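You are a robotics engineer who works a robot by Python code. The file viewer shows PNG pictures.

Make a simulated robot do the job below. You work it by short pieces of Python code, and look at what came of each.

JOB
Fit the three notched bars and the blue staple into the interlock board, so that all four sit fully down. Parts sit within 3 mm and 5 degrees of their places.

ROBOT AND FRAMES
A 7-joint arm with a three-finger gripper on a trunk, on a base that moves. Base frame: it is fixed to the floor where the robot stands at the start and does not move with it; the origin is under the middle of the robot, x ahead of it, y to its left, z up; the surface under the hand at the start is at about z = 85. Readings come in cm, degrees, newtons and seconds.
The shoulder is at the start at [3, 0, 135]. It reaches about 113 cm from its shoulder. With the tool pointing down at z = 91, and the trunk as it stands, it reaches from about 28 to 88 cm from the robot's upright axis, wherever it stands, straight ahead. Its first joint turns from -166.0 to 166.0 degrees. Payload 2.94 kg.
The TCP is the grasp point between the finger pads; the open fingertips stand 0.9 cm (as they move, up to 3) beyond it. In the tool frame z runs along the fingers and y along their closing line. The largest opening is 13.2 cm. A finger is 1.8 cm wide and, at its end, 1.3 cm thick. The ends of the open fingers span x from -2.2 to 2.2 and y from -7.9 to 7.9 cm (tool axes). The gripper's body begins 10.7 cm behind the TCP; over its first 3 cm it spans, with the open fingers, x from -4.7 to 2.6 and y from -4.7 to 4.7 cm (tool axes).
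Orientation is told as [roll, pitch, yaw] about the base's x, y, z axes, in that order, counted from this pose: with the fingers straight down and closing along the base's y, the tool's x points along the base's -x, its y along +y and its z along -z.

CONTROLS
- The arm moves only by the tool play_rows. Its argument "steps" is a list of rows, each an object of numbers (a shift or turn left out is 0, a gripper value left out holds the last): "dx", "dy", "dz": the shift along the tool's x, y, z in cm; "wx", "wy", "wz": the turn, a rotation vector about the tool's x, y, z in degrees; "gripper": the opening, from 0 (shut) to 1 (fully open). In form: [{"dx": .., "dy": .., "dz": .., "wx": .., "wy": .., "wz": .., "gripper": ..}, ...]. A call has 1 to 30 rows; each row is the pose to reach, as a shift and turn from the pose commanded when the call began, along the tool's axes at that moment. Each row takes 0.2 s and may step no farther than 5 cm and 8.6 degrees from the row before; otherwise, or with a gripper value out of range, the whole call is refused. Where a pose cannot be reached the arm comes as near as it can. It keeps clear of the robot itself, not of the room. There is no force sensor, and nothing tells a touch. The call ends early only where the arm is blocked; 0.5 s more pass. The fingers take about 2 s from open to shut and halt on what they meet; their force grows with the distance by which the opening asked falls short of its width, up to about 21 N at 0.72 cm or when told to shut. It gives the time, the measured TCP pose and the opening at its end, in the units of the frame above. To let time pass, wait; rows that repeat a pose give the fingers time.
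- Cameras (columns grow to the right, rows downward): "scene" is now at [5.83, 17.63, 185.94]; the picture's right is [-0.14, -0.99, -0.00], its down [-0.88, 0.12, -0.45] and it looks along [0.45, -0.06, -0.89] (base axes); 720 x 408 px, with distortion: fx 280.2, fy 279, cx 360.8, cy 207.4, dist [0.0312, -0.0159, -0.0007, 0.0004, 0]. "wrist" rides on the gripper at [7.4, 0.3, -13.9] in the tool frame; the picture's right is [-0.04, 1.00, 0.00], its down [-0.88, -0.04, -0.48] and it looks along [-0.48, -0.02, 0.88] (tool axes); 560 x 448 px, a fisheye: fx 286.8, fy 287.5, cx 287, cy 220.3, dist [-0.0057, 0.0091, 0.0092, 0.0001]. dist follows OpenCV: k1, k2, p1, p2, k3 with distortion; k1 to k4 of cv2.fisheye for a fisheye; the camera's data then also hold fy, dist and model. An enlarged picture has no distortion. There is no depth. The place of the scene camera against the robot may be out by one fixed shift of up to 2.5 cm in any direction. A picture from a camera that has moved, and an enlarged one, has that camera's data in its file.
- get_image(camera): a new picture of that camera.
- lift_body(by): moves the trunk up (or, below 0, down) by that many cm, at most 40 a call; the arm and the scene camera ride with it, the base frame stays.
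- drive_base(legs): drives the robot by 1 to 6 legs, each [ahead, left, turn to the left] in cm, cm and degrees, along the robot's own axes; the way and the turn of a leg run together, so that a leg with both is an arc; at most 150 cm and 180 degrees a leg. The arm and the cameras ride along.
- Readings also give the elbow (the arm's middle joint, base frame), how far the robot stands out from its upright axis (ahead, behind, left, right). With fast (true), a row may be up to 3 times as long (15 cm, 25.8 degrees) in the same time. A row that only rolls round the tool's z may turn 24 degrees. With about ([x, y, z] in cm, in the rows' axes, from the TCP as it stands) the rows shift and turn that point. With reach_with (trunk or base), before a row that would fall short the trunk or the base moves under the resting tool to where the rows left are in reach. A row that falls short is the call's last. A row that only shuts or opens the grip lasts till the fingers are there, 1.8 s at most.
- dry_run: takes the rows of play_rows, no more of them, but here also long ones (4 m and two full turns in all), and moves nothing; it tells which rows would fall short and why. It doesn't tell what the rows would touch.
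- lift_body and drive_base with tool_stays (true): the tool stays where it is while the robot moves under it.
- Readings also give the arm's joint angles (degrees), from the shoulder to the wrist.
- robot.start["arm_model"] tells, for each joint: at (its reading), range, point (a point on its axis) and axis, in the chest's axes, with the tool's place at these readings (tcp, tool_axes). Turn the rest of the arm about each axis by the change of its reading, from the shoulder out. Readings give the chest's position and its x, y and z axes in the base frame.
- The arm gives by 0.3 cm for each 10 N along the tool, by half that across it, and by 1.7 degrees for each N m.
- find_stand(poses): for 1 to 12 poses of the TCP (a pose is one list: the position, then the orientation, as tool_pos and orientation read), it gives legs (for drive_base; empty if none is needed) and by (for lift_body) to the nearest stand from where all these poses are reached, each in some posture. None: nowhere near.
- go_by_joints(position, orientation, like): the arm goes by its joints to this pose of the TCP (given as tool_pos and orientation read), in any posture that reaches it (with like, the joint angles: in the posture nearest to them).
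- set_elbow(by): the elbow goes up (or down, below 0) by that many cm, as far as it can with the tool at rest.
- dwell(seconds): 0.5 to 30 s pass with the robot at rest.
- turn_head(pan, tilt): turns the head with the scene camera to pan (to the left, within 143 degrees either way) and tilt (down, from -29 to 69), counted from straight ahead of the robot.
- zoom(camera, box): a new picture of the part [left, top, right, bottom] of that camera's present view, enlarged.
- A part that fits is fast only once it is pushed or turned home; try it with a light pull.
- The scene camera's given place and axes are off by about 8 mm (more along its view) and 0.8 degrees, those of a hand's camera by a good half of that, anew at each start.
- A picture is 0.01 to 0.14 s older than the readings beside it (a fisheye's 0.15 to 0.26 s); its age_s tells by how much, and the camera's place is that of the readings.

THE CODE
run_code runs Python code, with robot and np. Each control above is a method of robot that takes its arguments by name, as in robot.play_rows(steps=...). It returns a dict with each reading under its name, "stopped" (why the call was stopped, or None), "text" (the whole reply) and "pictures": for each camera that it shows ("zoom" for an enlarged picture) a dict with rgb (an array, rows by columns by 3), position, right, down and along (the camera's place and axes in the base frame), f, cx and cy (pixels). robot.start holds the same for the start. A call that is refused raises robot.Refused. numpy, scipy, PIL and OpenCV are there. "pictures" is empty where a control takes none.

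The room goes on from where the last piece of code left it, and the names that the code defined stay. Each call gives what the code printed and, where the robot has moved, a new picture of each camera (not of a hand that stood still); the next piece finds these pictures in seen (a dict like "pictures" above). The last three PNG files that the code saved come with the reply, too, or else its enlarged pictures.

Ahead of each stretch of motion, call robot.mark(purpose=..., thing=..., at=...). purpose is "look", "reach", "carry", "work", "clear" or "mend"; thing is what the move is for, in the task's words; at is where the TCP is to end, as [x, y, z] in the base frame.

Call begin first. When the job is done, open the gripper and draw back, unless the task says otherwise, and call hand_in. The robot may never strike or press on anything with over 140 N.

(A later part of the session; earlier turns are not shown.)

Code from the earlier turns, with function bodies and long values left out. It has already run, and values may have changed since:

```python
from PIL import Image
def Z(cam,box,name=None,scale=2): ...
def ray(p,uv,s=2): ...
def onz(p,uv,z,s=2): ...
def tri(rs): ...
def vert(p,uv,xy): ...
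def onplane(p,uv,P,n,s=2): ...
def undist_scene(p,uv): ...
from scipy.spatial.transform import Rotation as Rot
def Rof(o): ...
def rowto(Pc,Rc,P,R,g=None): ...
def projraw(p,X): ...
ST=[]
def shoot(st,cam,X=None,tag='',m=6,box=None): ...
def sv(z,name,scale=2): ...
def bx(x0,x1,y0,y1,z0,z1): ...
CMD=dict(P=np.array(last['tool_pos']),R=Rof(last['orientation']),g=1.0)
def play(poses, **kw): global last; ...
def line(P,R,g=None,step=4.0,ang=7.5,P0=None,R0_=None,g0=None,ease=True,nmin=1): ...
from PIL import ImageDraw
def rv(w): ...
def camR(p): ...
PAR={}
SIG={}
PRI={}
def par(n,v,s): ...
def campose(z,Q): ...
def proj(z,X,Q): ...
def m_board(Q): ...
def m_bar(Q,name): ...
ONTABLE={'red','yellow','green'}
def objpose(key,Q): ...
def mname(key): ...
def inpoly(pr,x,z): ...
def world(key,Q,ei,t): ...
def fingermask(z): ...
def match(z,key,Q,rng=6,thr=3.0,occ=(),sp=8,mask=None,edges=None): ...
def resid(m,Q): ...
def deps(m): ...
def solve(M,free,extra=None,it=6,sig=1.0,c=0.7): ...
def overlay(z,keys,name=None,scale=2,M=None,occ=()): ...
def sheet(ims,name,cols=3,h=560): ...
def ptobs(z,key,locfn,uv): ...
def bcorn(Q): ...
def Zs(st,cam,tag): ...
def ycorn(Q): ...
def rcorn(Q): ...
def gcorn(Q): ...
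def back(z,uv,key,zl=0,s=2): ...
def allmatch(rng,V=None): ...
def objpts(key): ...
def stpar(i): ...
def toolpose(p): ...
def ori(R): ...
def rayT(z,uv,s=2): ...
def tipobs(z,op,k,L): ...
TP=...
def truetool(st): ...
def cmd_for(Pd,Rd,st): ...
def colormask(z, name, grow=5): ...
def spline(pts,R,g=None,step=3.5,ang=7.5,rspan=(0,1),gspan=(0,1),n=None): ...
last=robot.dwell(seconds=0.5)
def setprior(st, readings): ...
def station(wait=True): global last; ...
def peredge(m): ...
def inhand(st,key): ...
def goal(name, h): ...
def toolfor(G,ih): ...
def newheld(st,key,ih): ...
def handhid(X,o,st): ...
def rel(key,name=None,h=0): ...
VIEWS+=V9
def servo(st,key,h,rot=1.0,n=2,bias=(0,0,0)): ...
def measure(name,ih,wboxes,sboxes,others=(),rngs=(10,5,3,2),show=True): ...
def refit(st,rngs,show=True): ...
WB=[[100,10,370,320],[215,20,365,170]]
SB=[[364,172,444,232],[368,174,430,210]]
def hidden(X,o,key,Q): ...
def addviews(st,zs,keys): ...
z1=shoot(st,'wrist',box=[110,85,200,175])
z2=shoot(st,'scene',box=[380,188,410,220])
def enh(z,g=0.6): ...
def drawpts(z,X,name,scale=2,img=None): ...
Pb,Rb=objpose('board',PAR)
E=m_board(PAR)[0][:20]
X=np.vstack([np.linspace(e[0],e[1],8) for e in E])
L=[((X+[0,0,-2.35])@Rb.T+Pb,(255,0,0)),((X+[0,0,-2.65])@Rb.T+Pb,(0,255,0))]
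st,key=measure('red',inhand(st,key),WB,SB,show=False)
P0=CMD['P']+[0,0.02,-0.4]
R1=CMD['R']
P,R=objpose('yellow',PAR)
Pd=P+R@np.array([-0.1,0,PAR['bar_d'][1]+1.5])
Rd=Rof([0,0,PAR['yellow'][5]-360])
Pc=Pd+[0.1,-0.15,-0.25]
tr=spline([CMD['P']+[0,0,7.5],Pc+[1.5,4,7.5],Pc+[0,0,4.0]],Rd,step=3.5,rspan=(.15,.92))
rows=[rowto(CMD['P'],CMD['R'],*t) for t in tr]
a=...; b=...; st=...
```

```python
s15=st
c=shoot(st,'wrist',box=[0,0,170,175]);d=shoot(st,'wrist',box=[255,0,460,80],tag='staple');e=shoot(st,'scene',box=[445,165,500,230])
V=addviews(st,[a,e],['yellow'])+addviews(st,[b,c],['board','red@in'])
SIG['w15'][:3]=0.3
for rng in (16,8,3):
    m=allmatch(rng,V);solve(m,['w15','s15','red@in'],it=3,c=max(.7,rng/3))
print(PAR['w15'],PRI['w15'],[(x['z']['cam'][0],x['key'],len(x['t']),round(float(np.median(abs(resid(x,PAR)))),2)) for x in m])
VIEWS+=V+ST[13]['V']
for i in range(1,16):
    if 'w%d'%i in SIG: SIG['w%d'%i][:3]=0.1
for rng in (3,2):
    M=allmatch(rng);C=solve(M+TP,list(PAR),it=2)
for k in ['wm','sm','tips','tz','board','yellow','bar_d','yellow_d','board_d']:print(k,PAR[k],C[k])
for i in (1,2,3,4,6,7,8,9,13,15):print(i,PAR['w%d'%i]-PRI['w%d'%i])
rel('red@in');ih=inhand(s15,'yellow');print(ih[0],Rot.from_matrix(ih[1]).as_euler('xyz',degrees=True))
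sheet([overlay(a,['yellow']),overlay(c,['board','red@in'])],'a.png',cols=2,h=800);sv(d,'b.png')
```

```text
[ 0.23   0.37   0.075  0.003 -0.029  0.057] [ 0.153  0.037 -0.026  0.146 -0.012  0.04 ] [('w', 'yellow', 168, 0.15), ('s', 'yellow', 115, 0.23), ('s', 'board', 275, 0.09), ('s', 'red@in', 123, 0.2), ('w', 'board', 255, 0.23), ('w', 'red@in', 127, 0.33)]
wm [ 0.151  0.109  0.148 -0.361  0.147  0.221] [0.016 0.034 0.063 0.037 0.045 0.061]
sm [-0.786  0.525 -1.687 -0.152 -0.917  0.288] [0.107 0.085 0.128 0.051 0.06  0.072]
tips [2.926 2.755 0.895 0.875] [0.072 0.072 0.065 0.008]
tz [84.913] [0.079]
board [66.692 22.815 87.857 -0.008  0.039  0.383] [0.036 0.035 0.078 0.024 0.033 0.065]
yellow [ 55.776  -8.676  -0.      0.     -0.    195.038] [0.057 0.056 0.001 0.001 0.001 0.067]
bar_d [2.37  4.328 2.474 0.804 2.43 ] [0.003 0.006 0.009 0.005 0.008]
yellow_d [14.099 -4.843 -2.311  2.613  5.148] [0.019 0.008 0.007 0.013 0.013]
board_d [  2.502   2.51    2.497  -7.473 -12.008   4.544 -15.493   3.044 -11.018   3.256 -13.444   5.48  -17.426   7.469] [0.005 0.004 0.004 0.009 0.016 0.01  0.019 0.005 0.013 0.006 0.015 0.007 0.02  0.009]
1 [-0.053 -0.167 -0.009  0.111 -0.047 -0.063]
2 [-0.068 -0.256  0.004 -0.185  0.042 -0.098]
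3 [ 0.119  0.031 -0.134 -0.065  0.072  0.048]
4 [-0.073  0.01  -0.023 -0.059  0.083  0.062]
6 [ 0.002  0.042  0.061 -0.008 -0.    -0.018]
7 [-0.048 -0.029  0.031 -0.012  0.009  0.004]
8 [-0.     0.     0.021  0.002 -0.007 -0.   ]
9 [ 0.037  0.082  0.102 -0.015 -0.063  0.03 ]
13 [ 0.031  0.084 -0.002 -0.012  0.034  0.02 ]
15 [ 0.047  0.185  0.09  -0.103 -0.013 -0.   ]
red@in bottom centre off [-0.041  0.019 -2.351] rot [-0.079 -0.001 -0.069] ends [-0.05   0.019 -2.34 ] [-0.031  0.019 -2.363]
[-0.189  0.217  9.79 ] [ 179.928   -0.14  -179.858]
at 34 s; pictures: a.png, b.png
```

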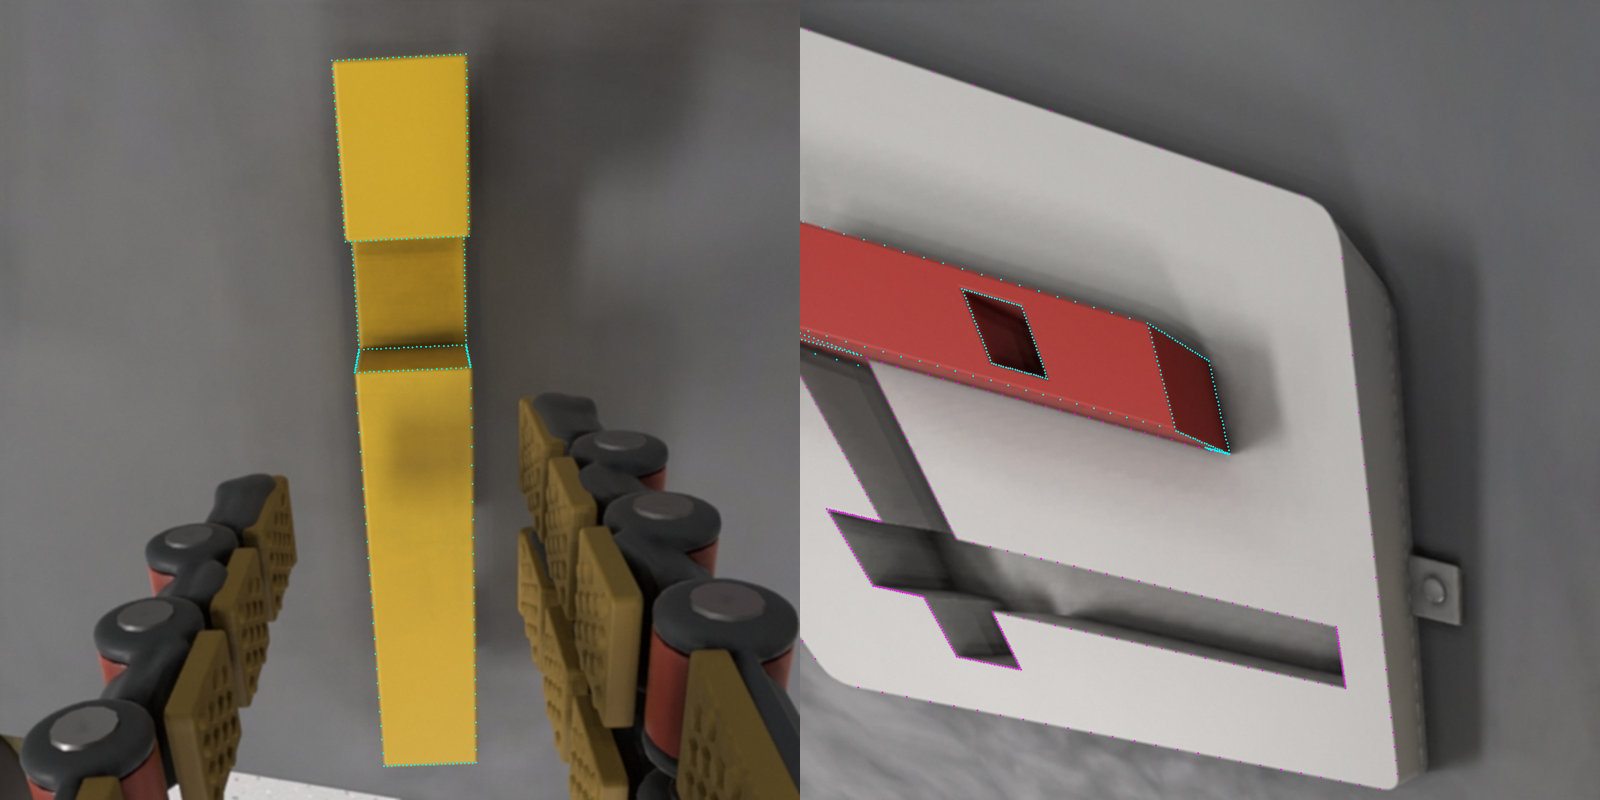

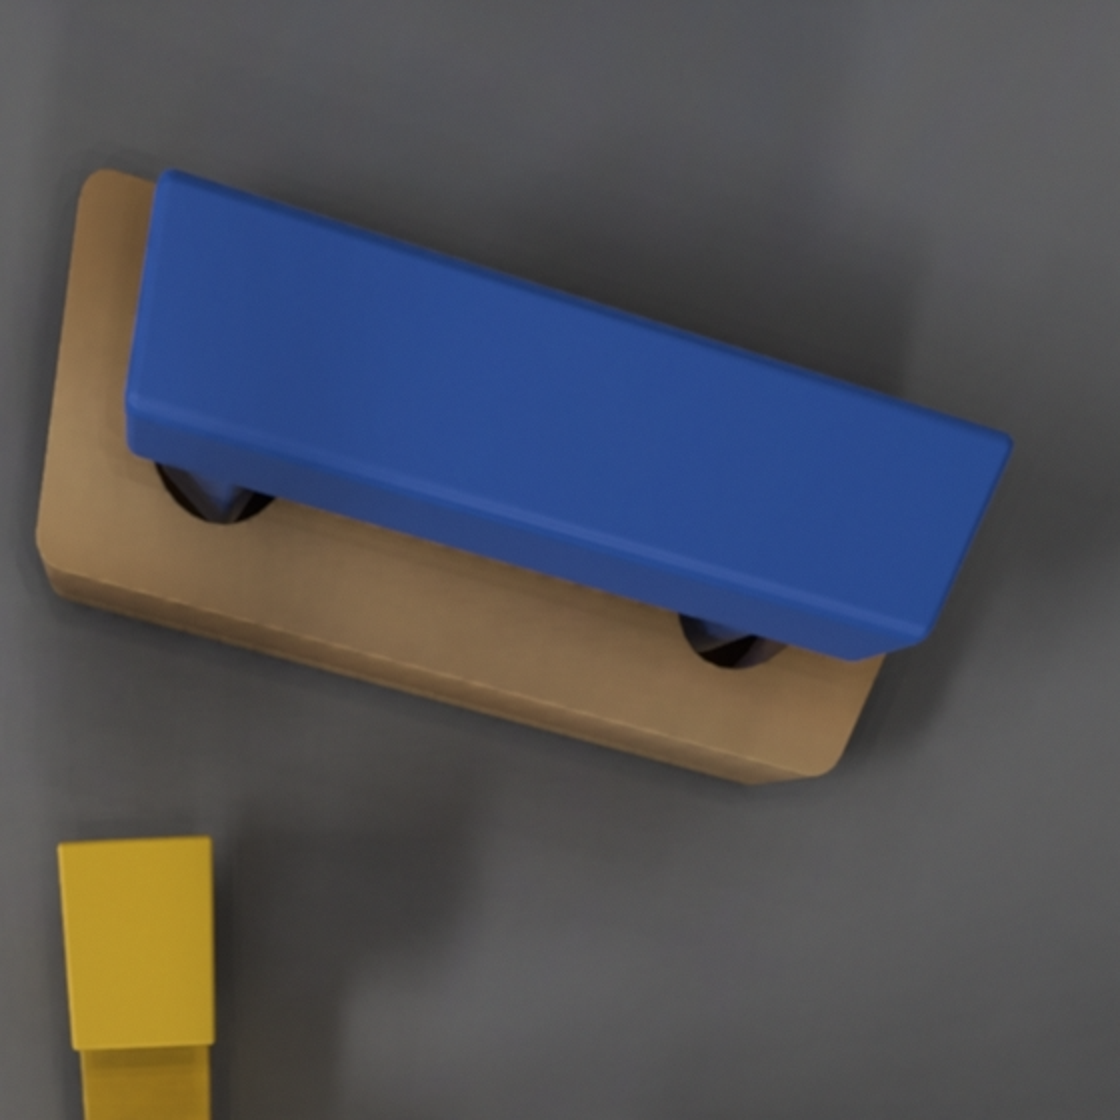

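```python
for i in (1,2):SIG['w%d'%i][:]=[.3,.6,.3,.3,.3,.3]
for i in (1,):SIG['s%d'%i][:]=[.2,.4,.1,.2,.2,.2]
for i in (3,4):SIG['w%d'%i][:]=[.15,.2,.2,.15,.15,.15]
C=solve(M+TP,list(PAR),it=3)
for k in ['wm','sm','tips','tz','board','yellow','bar_d','yellow_d','board_d']:print(k,PAR[k],C[k])
for i in (1,2,3,4,6,7,8,9,13,15):print(i,PAR['w%d'%i]-PRI['w%d'%i])
P,R=objpose('yellow',PAR)
Pd=P+R@np.array([-0.1,0,PAR['bar_d'][1]+1.5]);Rd=Rof([0,0,PAR['yellow'][5]-360])
Pc,Rc=cmd_for(Pd,Rd,s15);print(Pd,Pc,ori(Rc))
robot.mark(purpose='reach',thing='yellow notched bar',at=[float(x) for x in Pd])
play(line(Pc,Rc,step=1.4))
st=station()
a=shoot(st,'wrist',objpts('yellow'),tag='yellow',m=10);overlay(a,['yellow'],'a.png')
```

```text
wm [ 0.161  0.114  0.155 -0.358  0.129  0.26 ] [0.019 0.034 0.063 0.044 0.054 0.071]
sm [-0.792  0.537 -1.951 -0.169 -0.887  0.341] [0.128 0.097 0.165 0.055 0.067 0.083]
tips [2.913 2.742 0.88  0.873] [0.072 0.072 0.065 0.008]
tz [84.818] [0.084]
board [66.682 22.722 87.771 -0.     0.037  0.329] [0.042 0.045 0.082 0.024 0.034 0.077]
yellow [ 55.703  -8.853  -0.      0.     -0.    194.986] [0.068 0.075 0.001 0.001 0.001 0.079]
bar_d [2.378 4.341 2.481 0.807 2.428] [0.004 0.008 0.009 0.005 0.009]
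yellow_d [14.141 -4.857 -2.318  2.621  5.163] [0.024 0.009 0.007 0.013 0.014]
board_d [  2.51    2.517   2.505  -7.496 -12.045   4.557 -15.541   3.053 -11.051   3.265 -13.483   5.496 -17.479   7.491] [0.006 0.005 0.005 0.012 0.02  0.011 0.025 0.006 0.018 0.007 0.021 0.009 0.027 0.012]
1 [-0.17  -0.416 -0.001  0.177 -0.107 -0.078]
2 [-0.109 -0.372  0.03  -0.187  0.041 -0.11 ]
3 [ 0.135  0.058 -0.151 -0.08   0.072  0.037]
4 [-0.059  0.034 -0.056 -0.071  0.087  0.055]
6 [ 0.005  0.03   0.042 -0.01  -0.004 -0.027]
7 [-0.044 -0.041 -0.001 -0.014  0.011 -0.003]
8 [-0.001  0.    -0.011  0.003 -0.004 -0.   ]
9 [ 0.021  0.008  0.082 -0.018 -0.061  0.022]
13 [ 0.013  0.008 -0.032 -0.014  0.032  0.011]
15 [ 0.003  0.017  0.069 -0.1   -0.007 -0.012]
[55.799 -8.828 90.659] [55.943 -8.928 90.514] [  -0.067    0.144 -165.105]
t 35.6 pos [55.81, -8.86, 90.68] ori [-0.1, 0.0, -165.2] open 4.35 stopped None | cmd [55.943 -8.928 90.514] j [33.5, 36.6, 37.6, 85.5, 0.4, 20.2, 131.5] chest [7.7, 20.91, 135.03]
station 16 [55.779 -8.871 90.675] [  -0.099   -0.039 -165.163] open 4.35 t 36.1
at 36 s; pictures: scene, wrist, a.png
```

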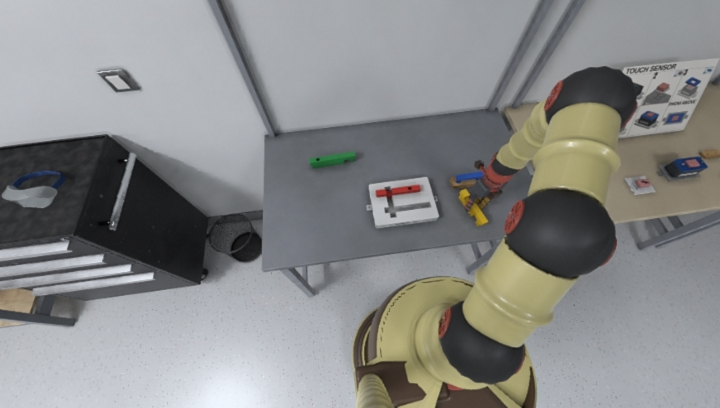

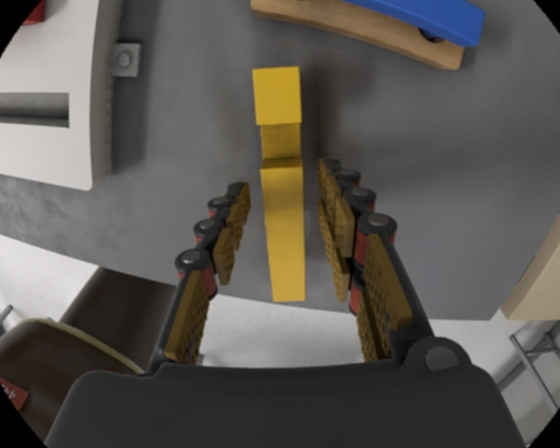

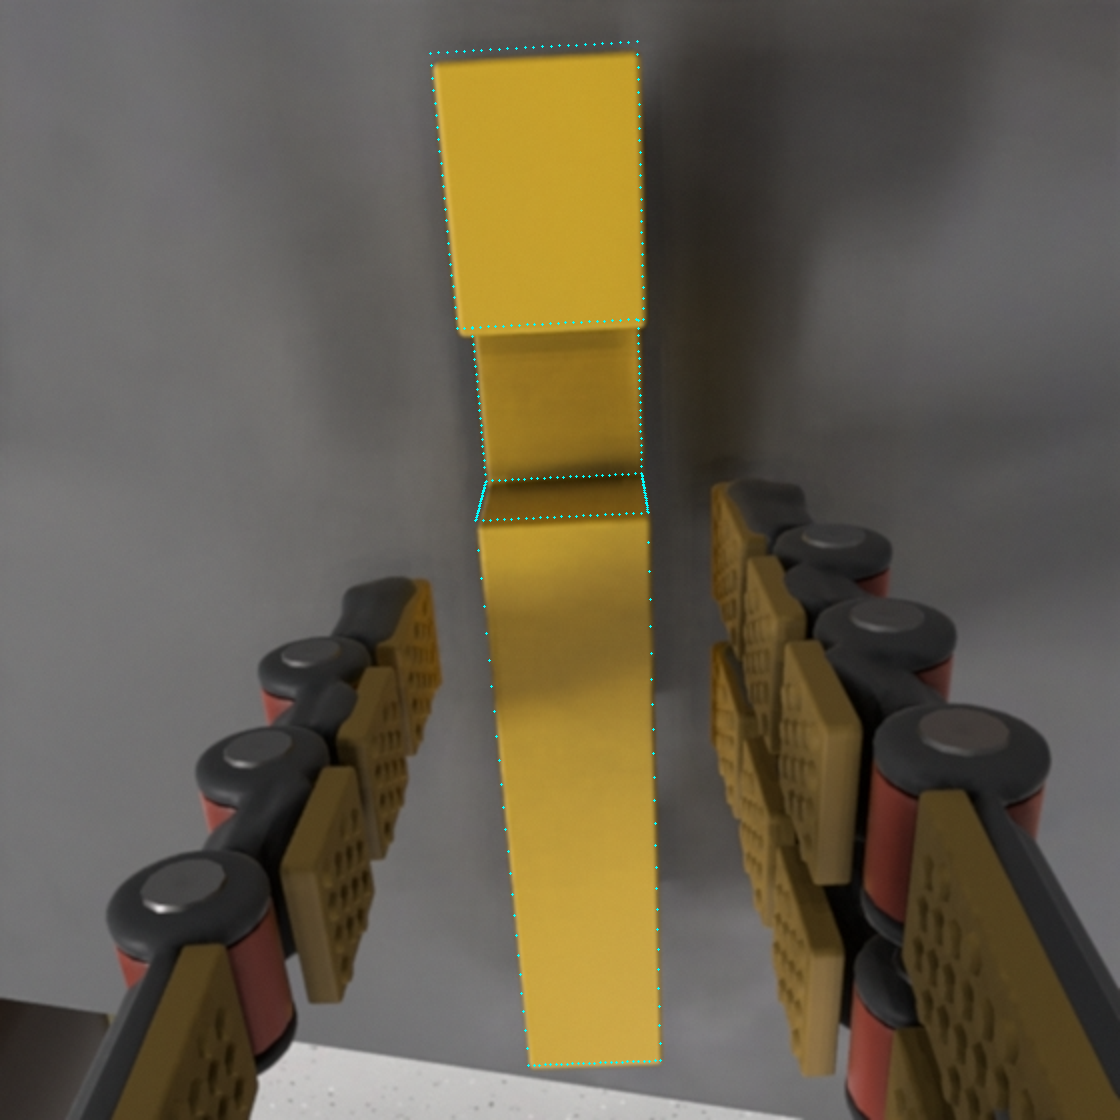

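```python
s16=st
robot.mark(purpose='reach',thing='yellow notched bar',at=[float(x) for x in Pd])
play([(CMD['P'],CMD['R'],0.0)])
s17=station()
a=shoot(s17,'wrist',objpts('yellow'),m=10);e=shoot(s17,'scene',box=[450,180,500,230])
par('yellow@c',PAR['yellow'],[1,1,.001,.3,.1,2]);ONTABLE.add('yellow@c');PRI['yellow@c'][2:5]=0
V=addviews(s17,[a],['yellow@c'])
for rng in (10,5,3):
    m=allmatch(rng,V);solve(m,['w17','yellow@c'],it=3,c=max(.7,rng/3))
IH=inhand(s17,'yellow@c');print(IH[0],Rot.from_matrix(IH[1]).as_euler('xyz',degrees=True),PAR['yellow@c'],PAR['w17']-PRI['w17'])
overlay(a,['yellow@c'],'a.png')
Pd,Rd=toolfor(goal('yellow',2.7),IH);print(Pd,ori(Rd))
Pc=Pd+[0.1,-0.1,-0.25]
w=Rot.from_matrix(Rd@CMD['R'].T).as_rotvec(degrees=True);print(w)
tr=spline([CMD['P']+[0,0,9.5],Pc+[0,-4,3.8],Pc],Rd,step=3.5,ang=7.9,rspan=(.14,.95))
rows=[rowto(CMD['P'],CMD['R'],*t) for t in tr];print(len(rows),robot.dry_run(steps=rows[:30])['text'])
for t in tr:print(t[0],ori(t[1])[2].round(1))
```

```text
t 37.2 pos [55.94, -8.89, 90.66] ori [-0.1, 0.3, -165.0] open 2.41 stopped None | cmd [55.943 -8.928 90.514] j [33.6, 37.4, 35.8, 86.9, 0.9, 19.6, 130.8] chest [7.73, 20.92, 135.04]
station 17 [55.876 -8.882 90.655] [  -0.109    0.266 -165.067] open 2.41 t 37.7
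[-0.197 -0.015  5.928] [-179.659    0.205 -179.985] [ 55.687  -8.896  -0.      0.207   0.015 194.918] [0.    0.    0.086 0.013 0.051 0.   ]
[62.619 22.749 96.403] [-0.341  0.242  0.343]
[  0.088   0.414 165.449]
27 every row is in reach
[55.943 -8.928 91.285] -165.1
[55.943 -8.928 92.828] -165.1
[55.943 -8.928 94.37 ] -165.1
[55.96  -8.861 95.906] -165.1
[56.132 -8.159 97.244] -158.3
[56.424 -6.968 98.166] -150.5
[56.761 -5.597 98.779] -142.6
[57.115 -4.158 99.203] -134.8
[57.477 -2.687 99.493] -126.9
[57.841 -1.202 99.696] -119.1
[58.208  0.29  99.836] -111.2
[58.575  1.785 99.924] -103.4
[58.943  3.283 99.97 ] -95.5
[59.311  4.78  99.983] -87.6
[59.678  6.279 99.975] -79.8
[60.042  7.778 99.954] -71.9
[60.401  9.277 99.917] -64.1
[60.757 10.778 99.862] -56.2
[61.106 12.278 99.785] -48.4
[61.448 13.779 99.679] -40.5
[61.781 15.278 99.537] -32.7
[62.097 16.774 99.337] -24.8
[62.39  18.262 99.054] -16.9
[62.635 19.718 98.614] -9.1
[62.719 20.971 97.746] -1.2
[62.719 22.089 96.684] 0.3
[62.719 22.649 96.153] 0.3
at 38 s; pictures: scene, wrist, a.png
```

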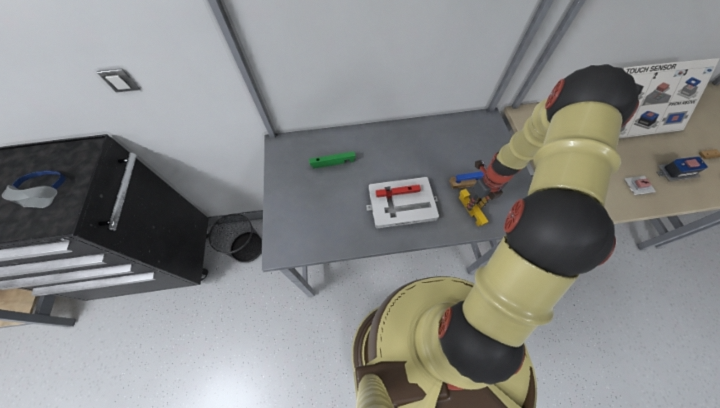

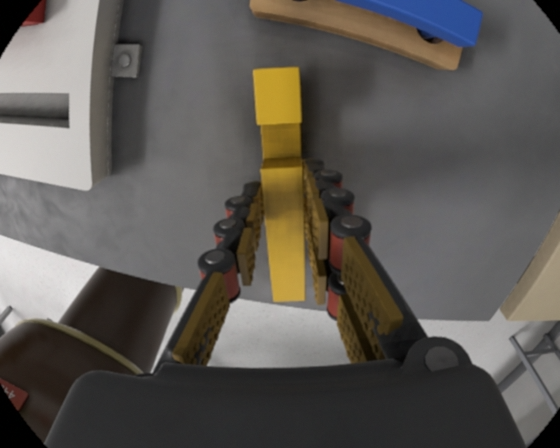

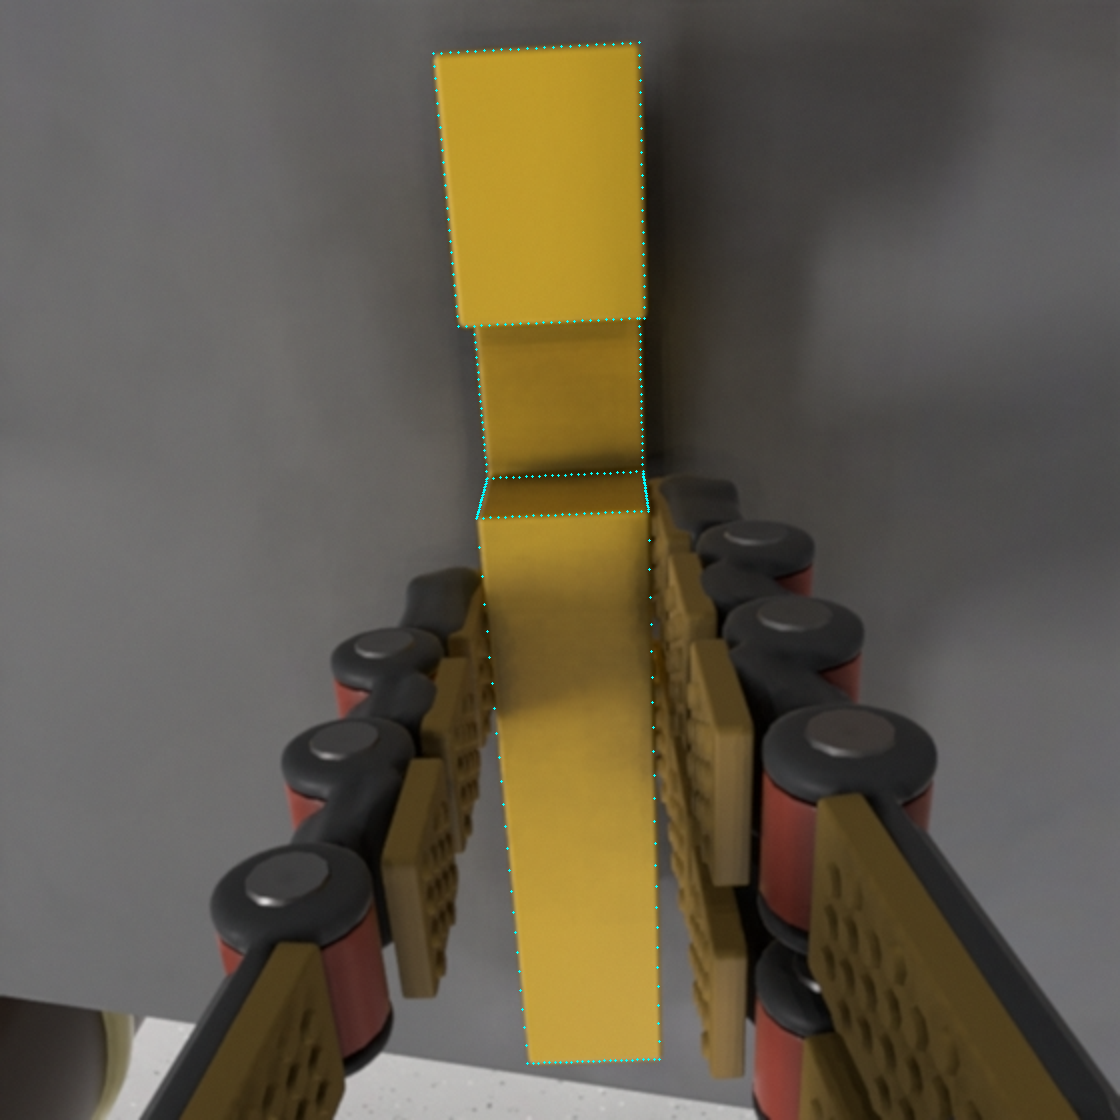

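```python
Rd=Rof([-0.1,0.2,0.3]);Pc=np.array([62.72,22.68,96.15])
tr=spline([CMD['P']+[0,0,9.0],Pc+[0,-3,3.5],Pc],Rd,step=3.5,ang=8.2,rspan=(.14,.96))
robot.mark(purpose='carry',thing='yellow notched bar',at=[float(x) for x in toolfor(goal('yellow',-2.35),IH)[0]])
play(tr)
WB=[[120,20,420,320],[215,50,365,200]];SB=[[364,172,444,232],[370,172,420,226]]
st,key=measure('yellow',IH,WB,SB,others=['red@in'])
```

```text
t 44.0 pos [62.63, 22.76, 96.48] ori [-0.2, 0.2, 0.1] open 2.41 stopped None | cmd [62.72 22.68 96.15] j [-1.6, 28.4, 36.7, 92.8, 0.0, 22.0, 1.6] chest [7.75, 21.2, 134.95]
station 18 [62.635 22.806 96.484] [-0.15   0.181  0.064] open 2.41 t 44.5
[('w', 'board', 184, 0.15), ('w', 'yellow@18', 110, 0.29), ('w', 'red@in', 37, 0.32), ('w', 'board', 78, 0.28), ('w', 'yellow@18', 169, 0.31), ('s', 'board', 215, 0.17), ('s', 'yellow@18', 71, 0.4), ('s', 'red@in', 52, 0.18), ('s', 'board', 237, 0.2), ('s', 'yellow@18', 76, 0.35), ('s', 'red@in', 57, 0.22)]
yellow@18 bottom centre off [-0.115  0.054  2.722] rot [ 0.192  0.286 -0.147] ends [-0.115  0.072  2.757] [-0.115  0.036  2.686]
inhand [-0.162  0.002  5.976] [-179.717   -0.099  179.919]
true-cmd [-0.183  0.08   0.322] [ 0.008  0.025 -0.197]
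at 45 s; pictures: scene, wrist, a.png, b.png
```

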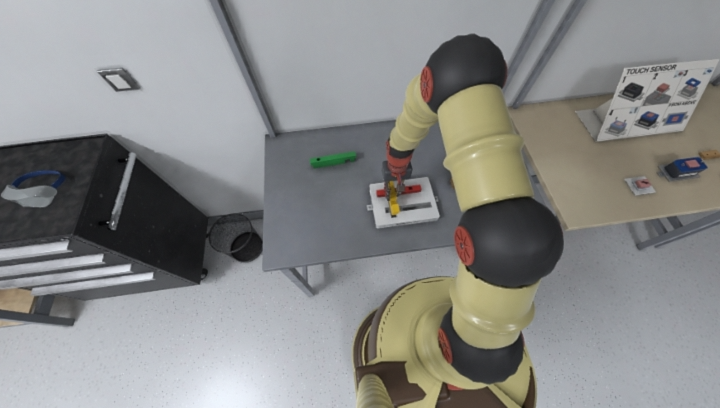

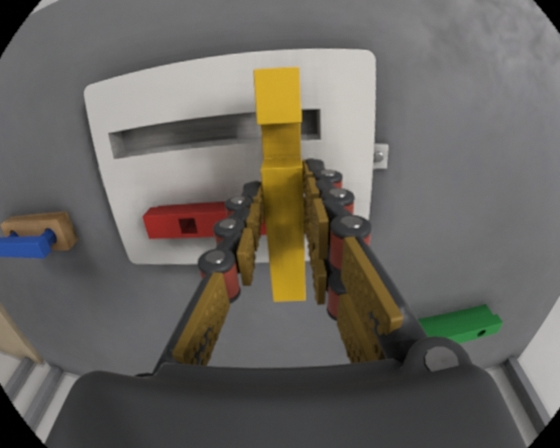

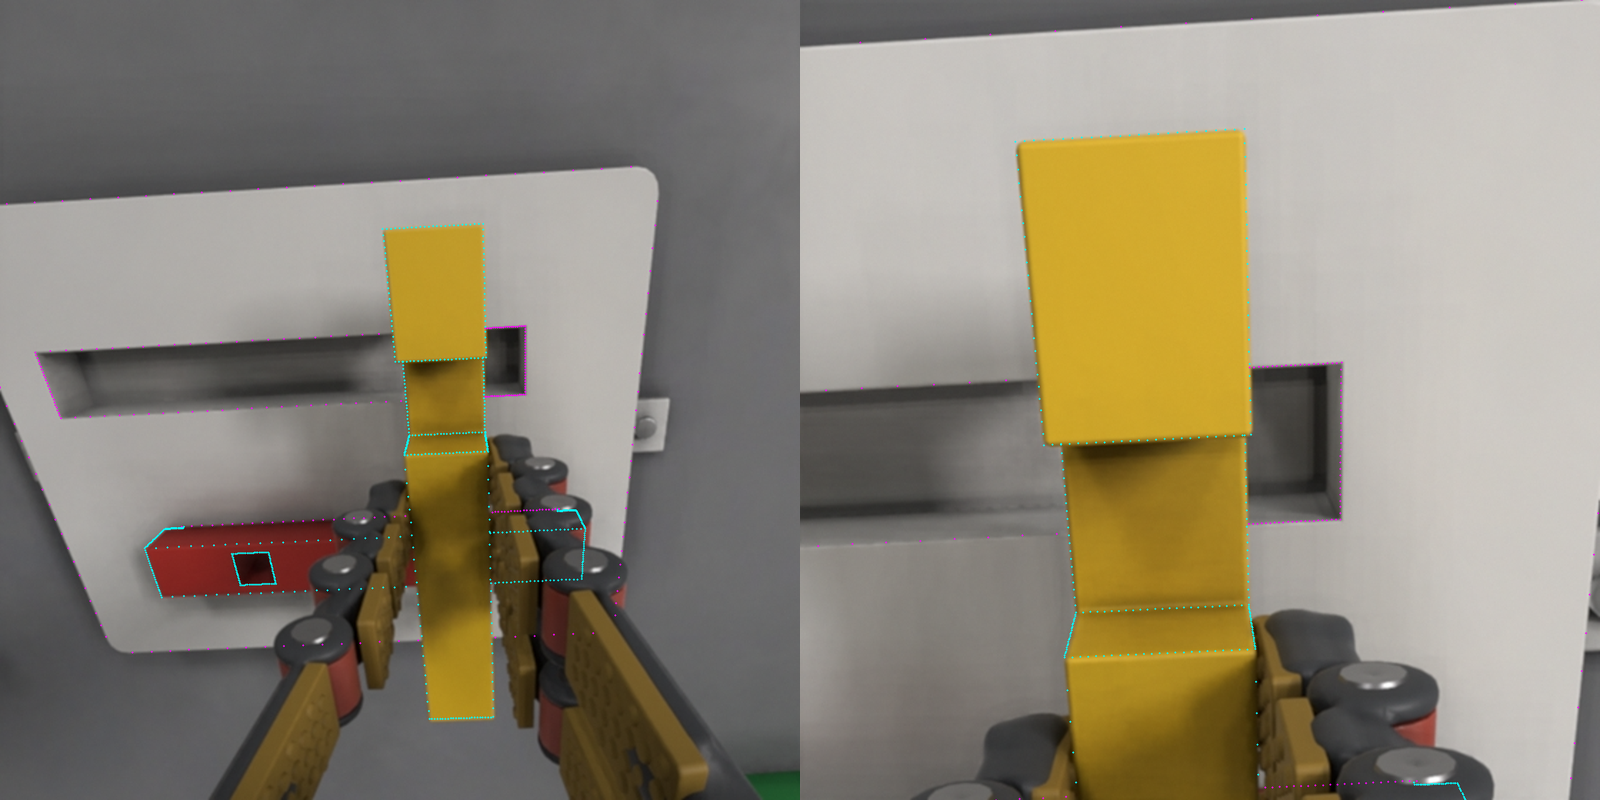

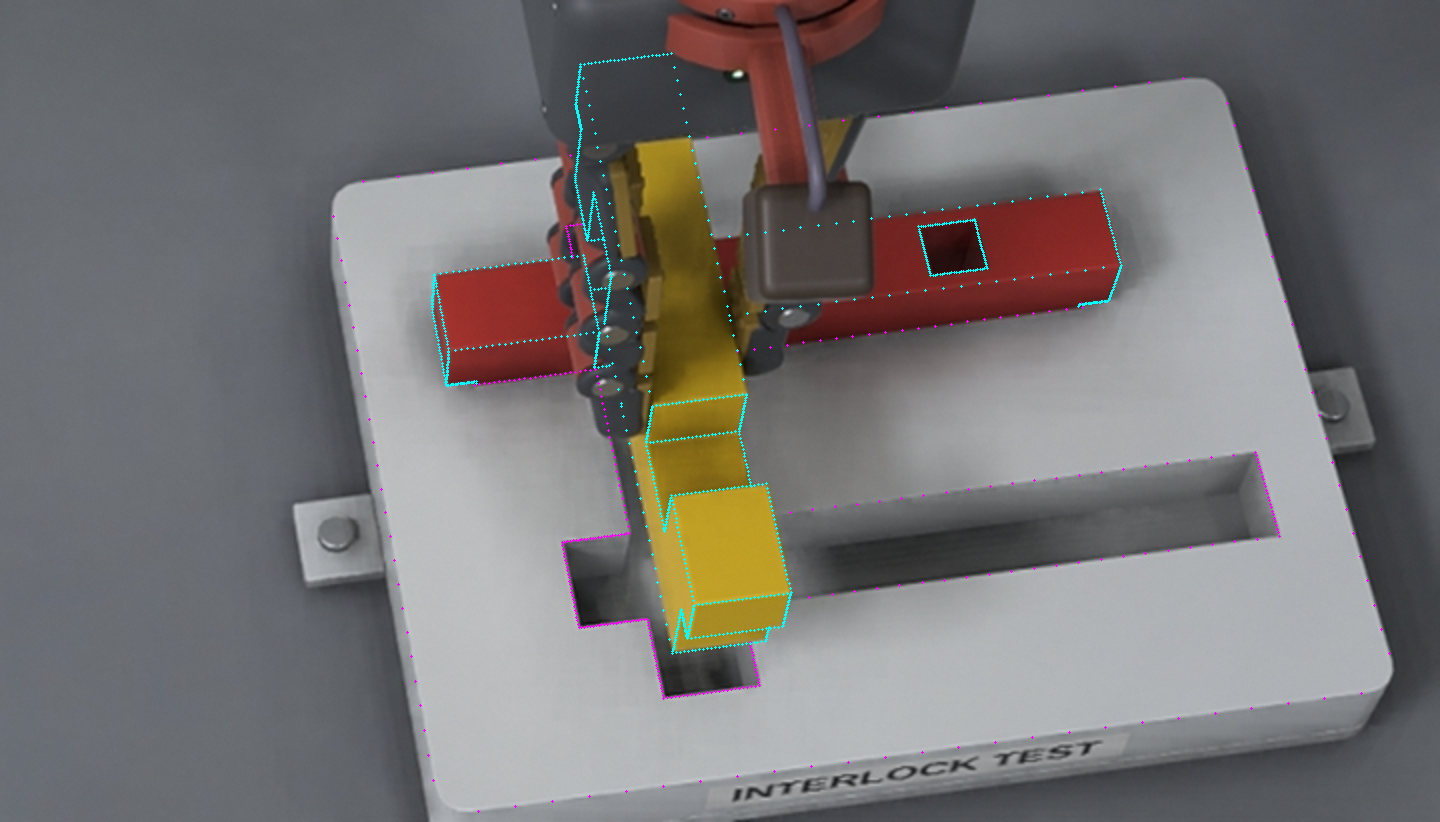

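```python
P0=CMD['P']+[0.08,-0.04,0]
play([(P0+[0,0,-dz],CMD['R'],None) for dz in (0.3,0.8,1.4,2.0,2.35)])
st,key=measure('yellow',inhand(st,key),WB,SB,others=['red@in'])
```

```text
t 45.9 pos [62.69, 22.8, 93.94] ori [-0.2, 0.2, 0.1] open 2.41 stopped None | cmd [62.8  22.64 93.8 ] j [-1.5, 31.1, 37.4, 91.1, -0.1, 20.2, 1.7] chest [7.78, 21.2, 134.95]
station 19 [62.685 22.776 93.997] [-0.139  0.208  0.072] open 2.41 t 46.4
[('w', 'board', 179, 0.2), ('w', 'yellow@19', 107, 0.27), ('w', 'red@in', 37, 0.35), ('w', 'board', 59, 0.42), ('w', 'yellow@19', 168, 0.28), ('s', 'board', 212, 0.19), ('s', 'yellow@19', 73, 0.32), ('s', 'red@in', 55, 0.2), ('s', 'board', 234, 0.19), ('s', 'yellow@19', 73, 0.35), ('s', 'red@in', 57, 0.23)]
yellow@19 bottom centre off [-0.011 -0.017  0.303] rot [ 0.187  0.226 -0.156] ends [-0.011  0.003  0.33 ] [-0.011 -0.036  0.275]
inhand [-0.17   0.007  5.981] [-179.719    0.004  179.929]
true-cmd [-0.164  0.046  0.258] [ 0.005  0.066 -0.198]
at 46 s; pictures: scene, wrist, a.png, b.png
```

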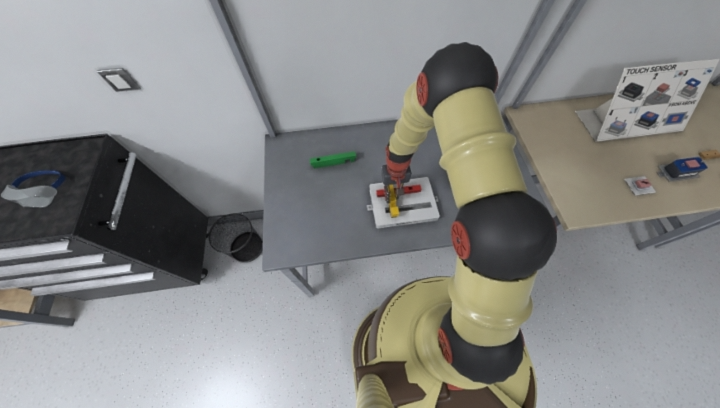

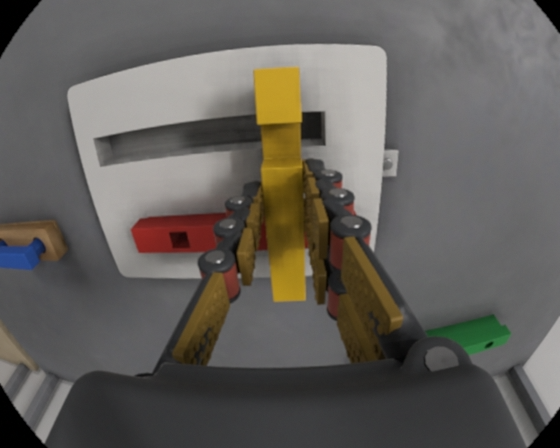

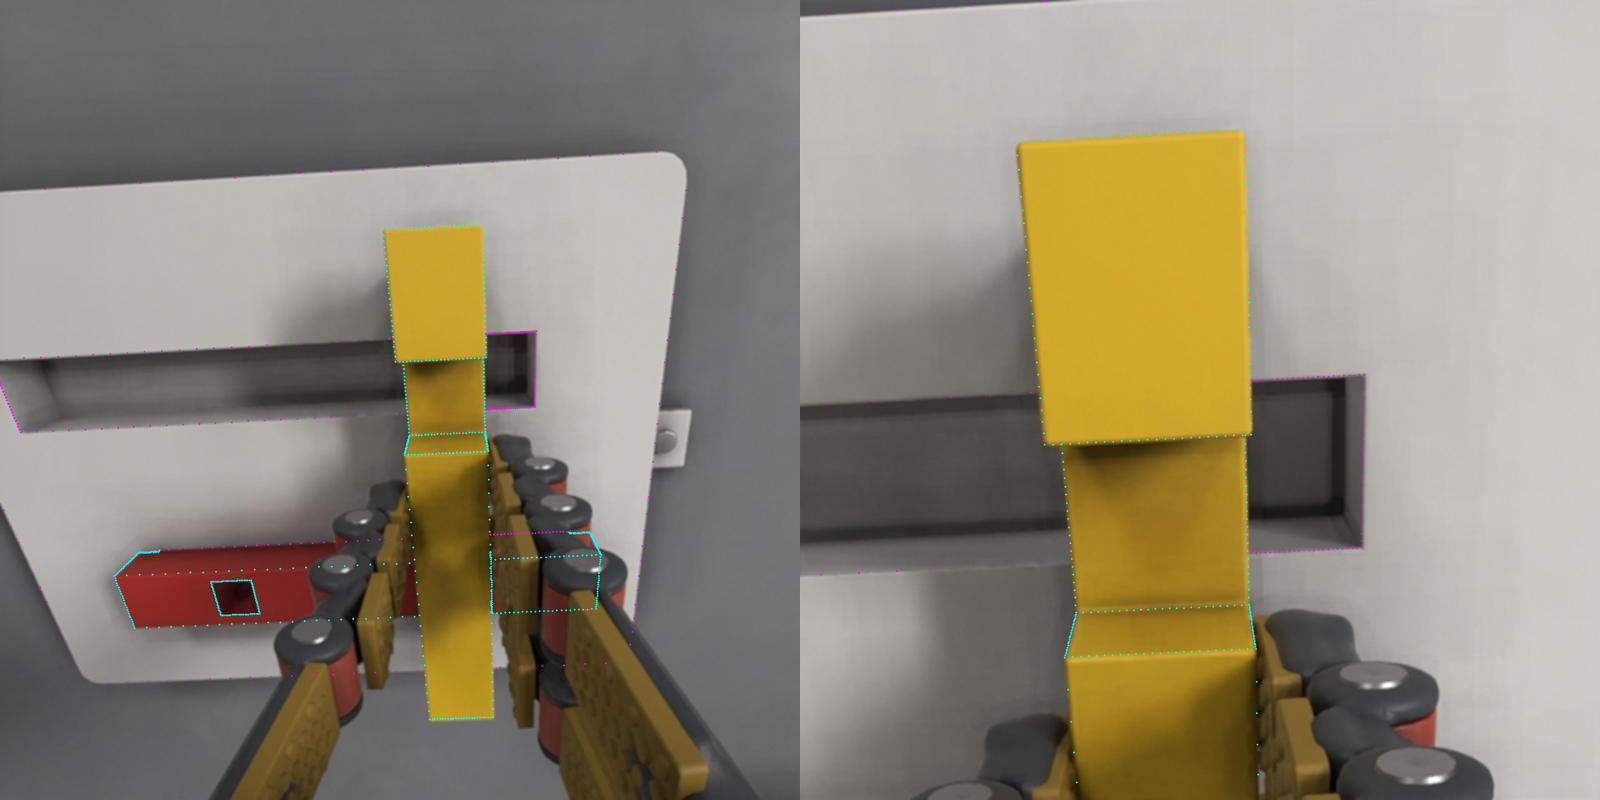

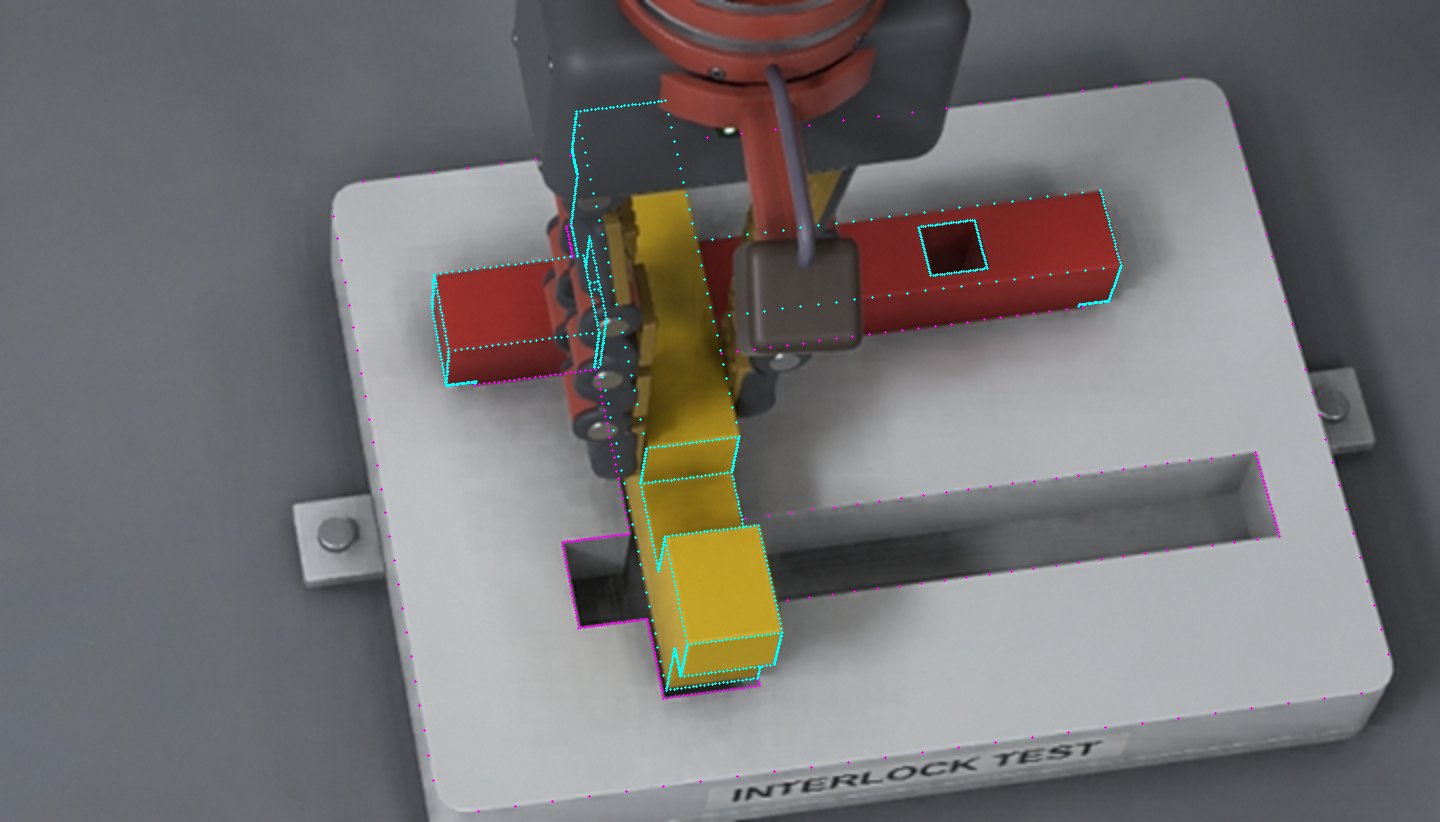

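```python
robot.mark(purpose='work',thing='yellow notched bar',at=[62.65,22.7,91.4])
P0=CMD['P']+[-0.015,0.02,0]
r=play([(P0+[0,0,-dz],CMD['R'],None) for dz in (0.25,0.6,1.0)])
lag=r['tool_pos'][2]-CMD['P'][2];print('lag',lag)
if lag<0.5:
    play([(P0+[0,0,-dz],CMD['R'],None) for dz in (1.5,2.1,2.6,2.95)])
st,key=measure('yellow',inhand(st,key),WB,SB,others=['red@in'])
```

```text
t 47.4 pos [62.62, 22.78, 92.87] ori [-0.2, 0.2, 0.1] open 2.41 stopped None | cmd [62.785 22.66  92.8  ] j [-1.5, 32.3, 37.7, 90.3, -0.1, 19.6, 1.7] chest [7.78, 21.21, 134.95]
lag 0.06999999999999318
t 48.5 pos [62.59, 22.89, 91.39] ori [-0.2, 0.3, 0.1] open 2.41 stopped None | cmd [62.785 22.66  90.85 ] j [-1.6, 34.3, 38.1, 89.0, -0.3, 18.6, 1.9] chest [7.61, 21.32, 134.99]
station 20 [62.606 22.841 91.389] [-0.165  0.285  0.078] open 2.41 t 49.0
[('w', 'board', 164, 0.17), ('w', 'yellow@20', 110, 0.2), ('w', 'red@in', 48, 0.45), ('w', 'board', 47, 0.37), ('w', 'yellow@20', 170, 0.2), ('s', 'board', 204, 0.19), ('s', 'yellow@20', 54, 0.31), ('s', 'red@in', 54, 0.25), ('s', 'board', 221, 0.2), ('s', 'yellow@20', 54, 0.33), ('s', 'red@in', 58, 0.32)]
yellow@20 bottom centre off [-0.068  0.013 -2.404] rot [ 0.067  0.307 -0.228] ends [-0.068  0.041 -2.366] [-0.068 -0.015 -2.442]
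inhand [-0.167 -0.001  5.986] [-179.773   -0.033  179.978]
true-cmd [-0.2    0.07   0.507] [-0.061  0.111 -0.22 ]
at 49 s; pictures: scene, wrist, a.png, b.png
```

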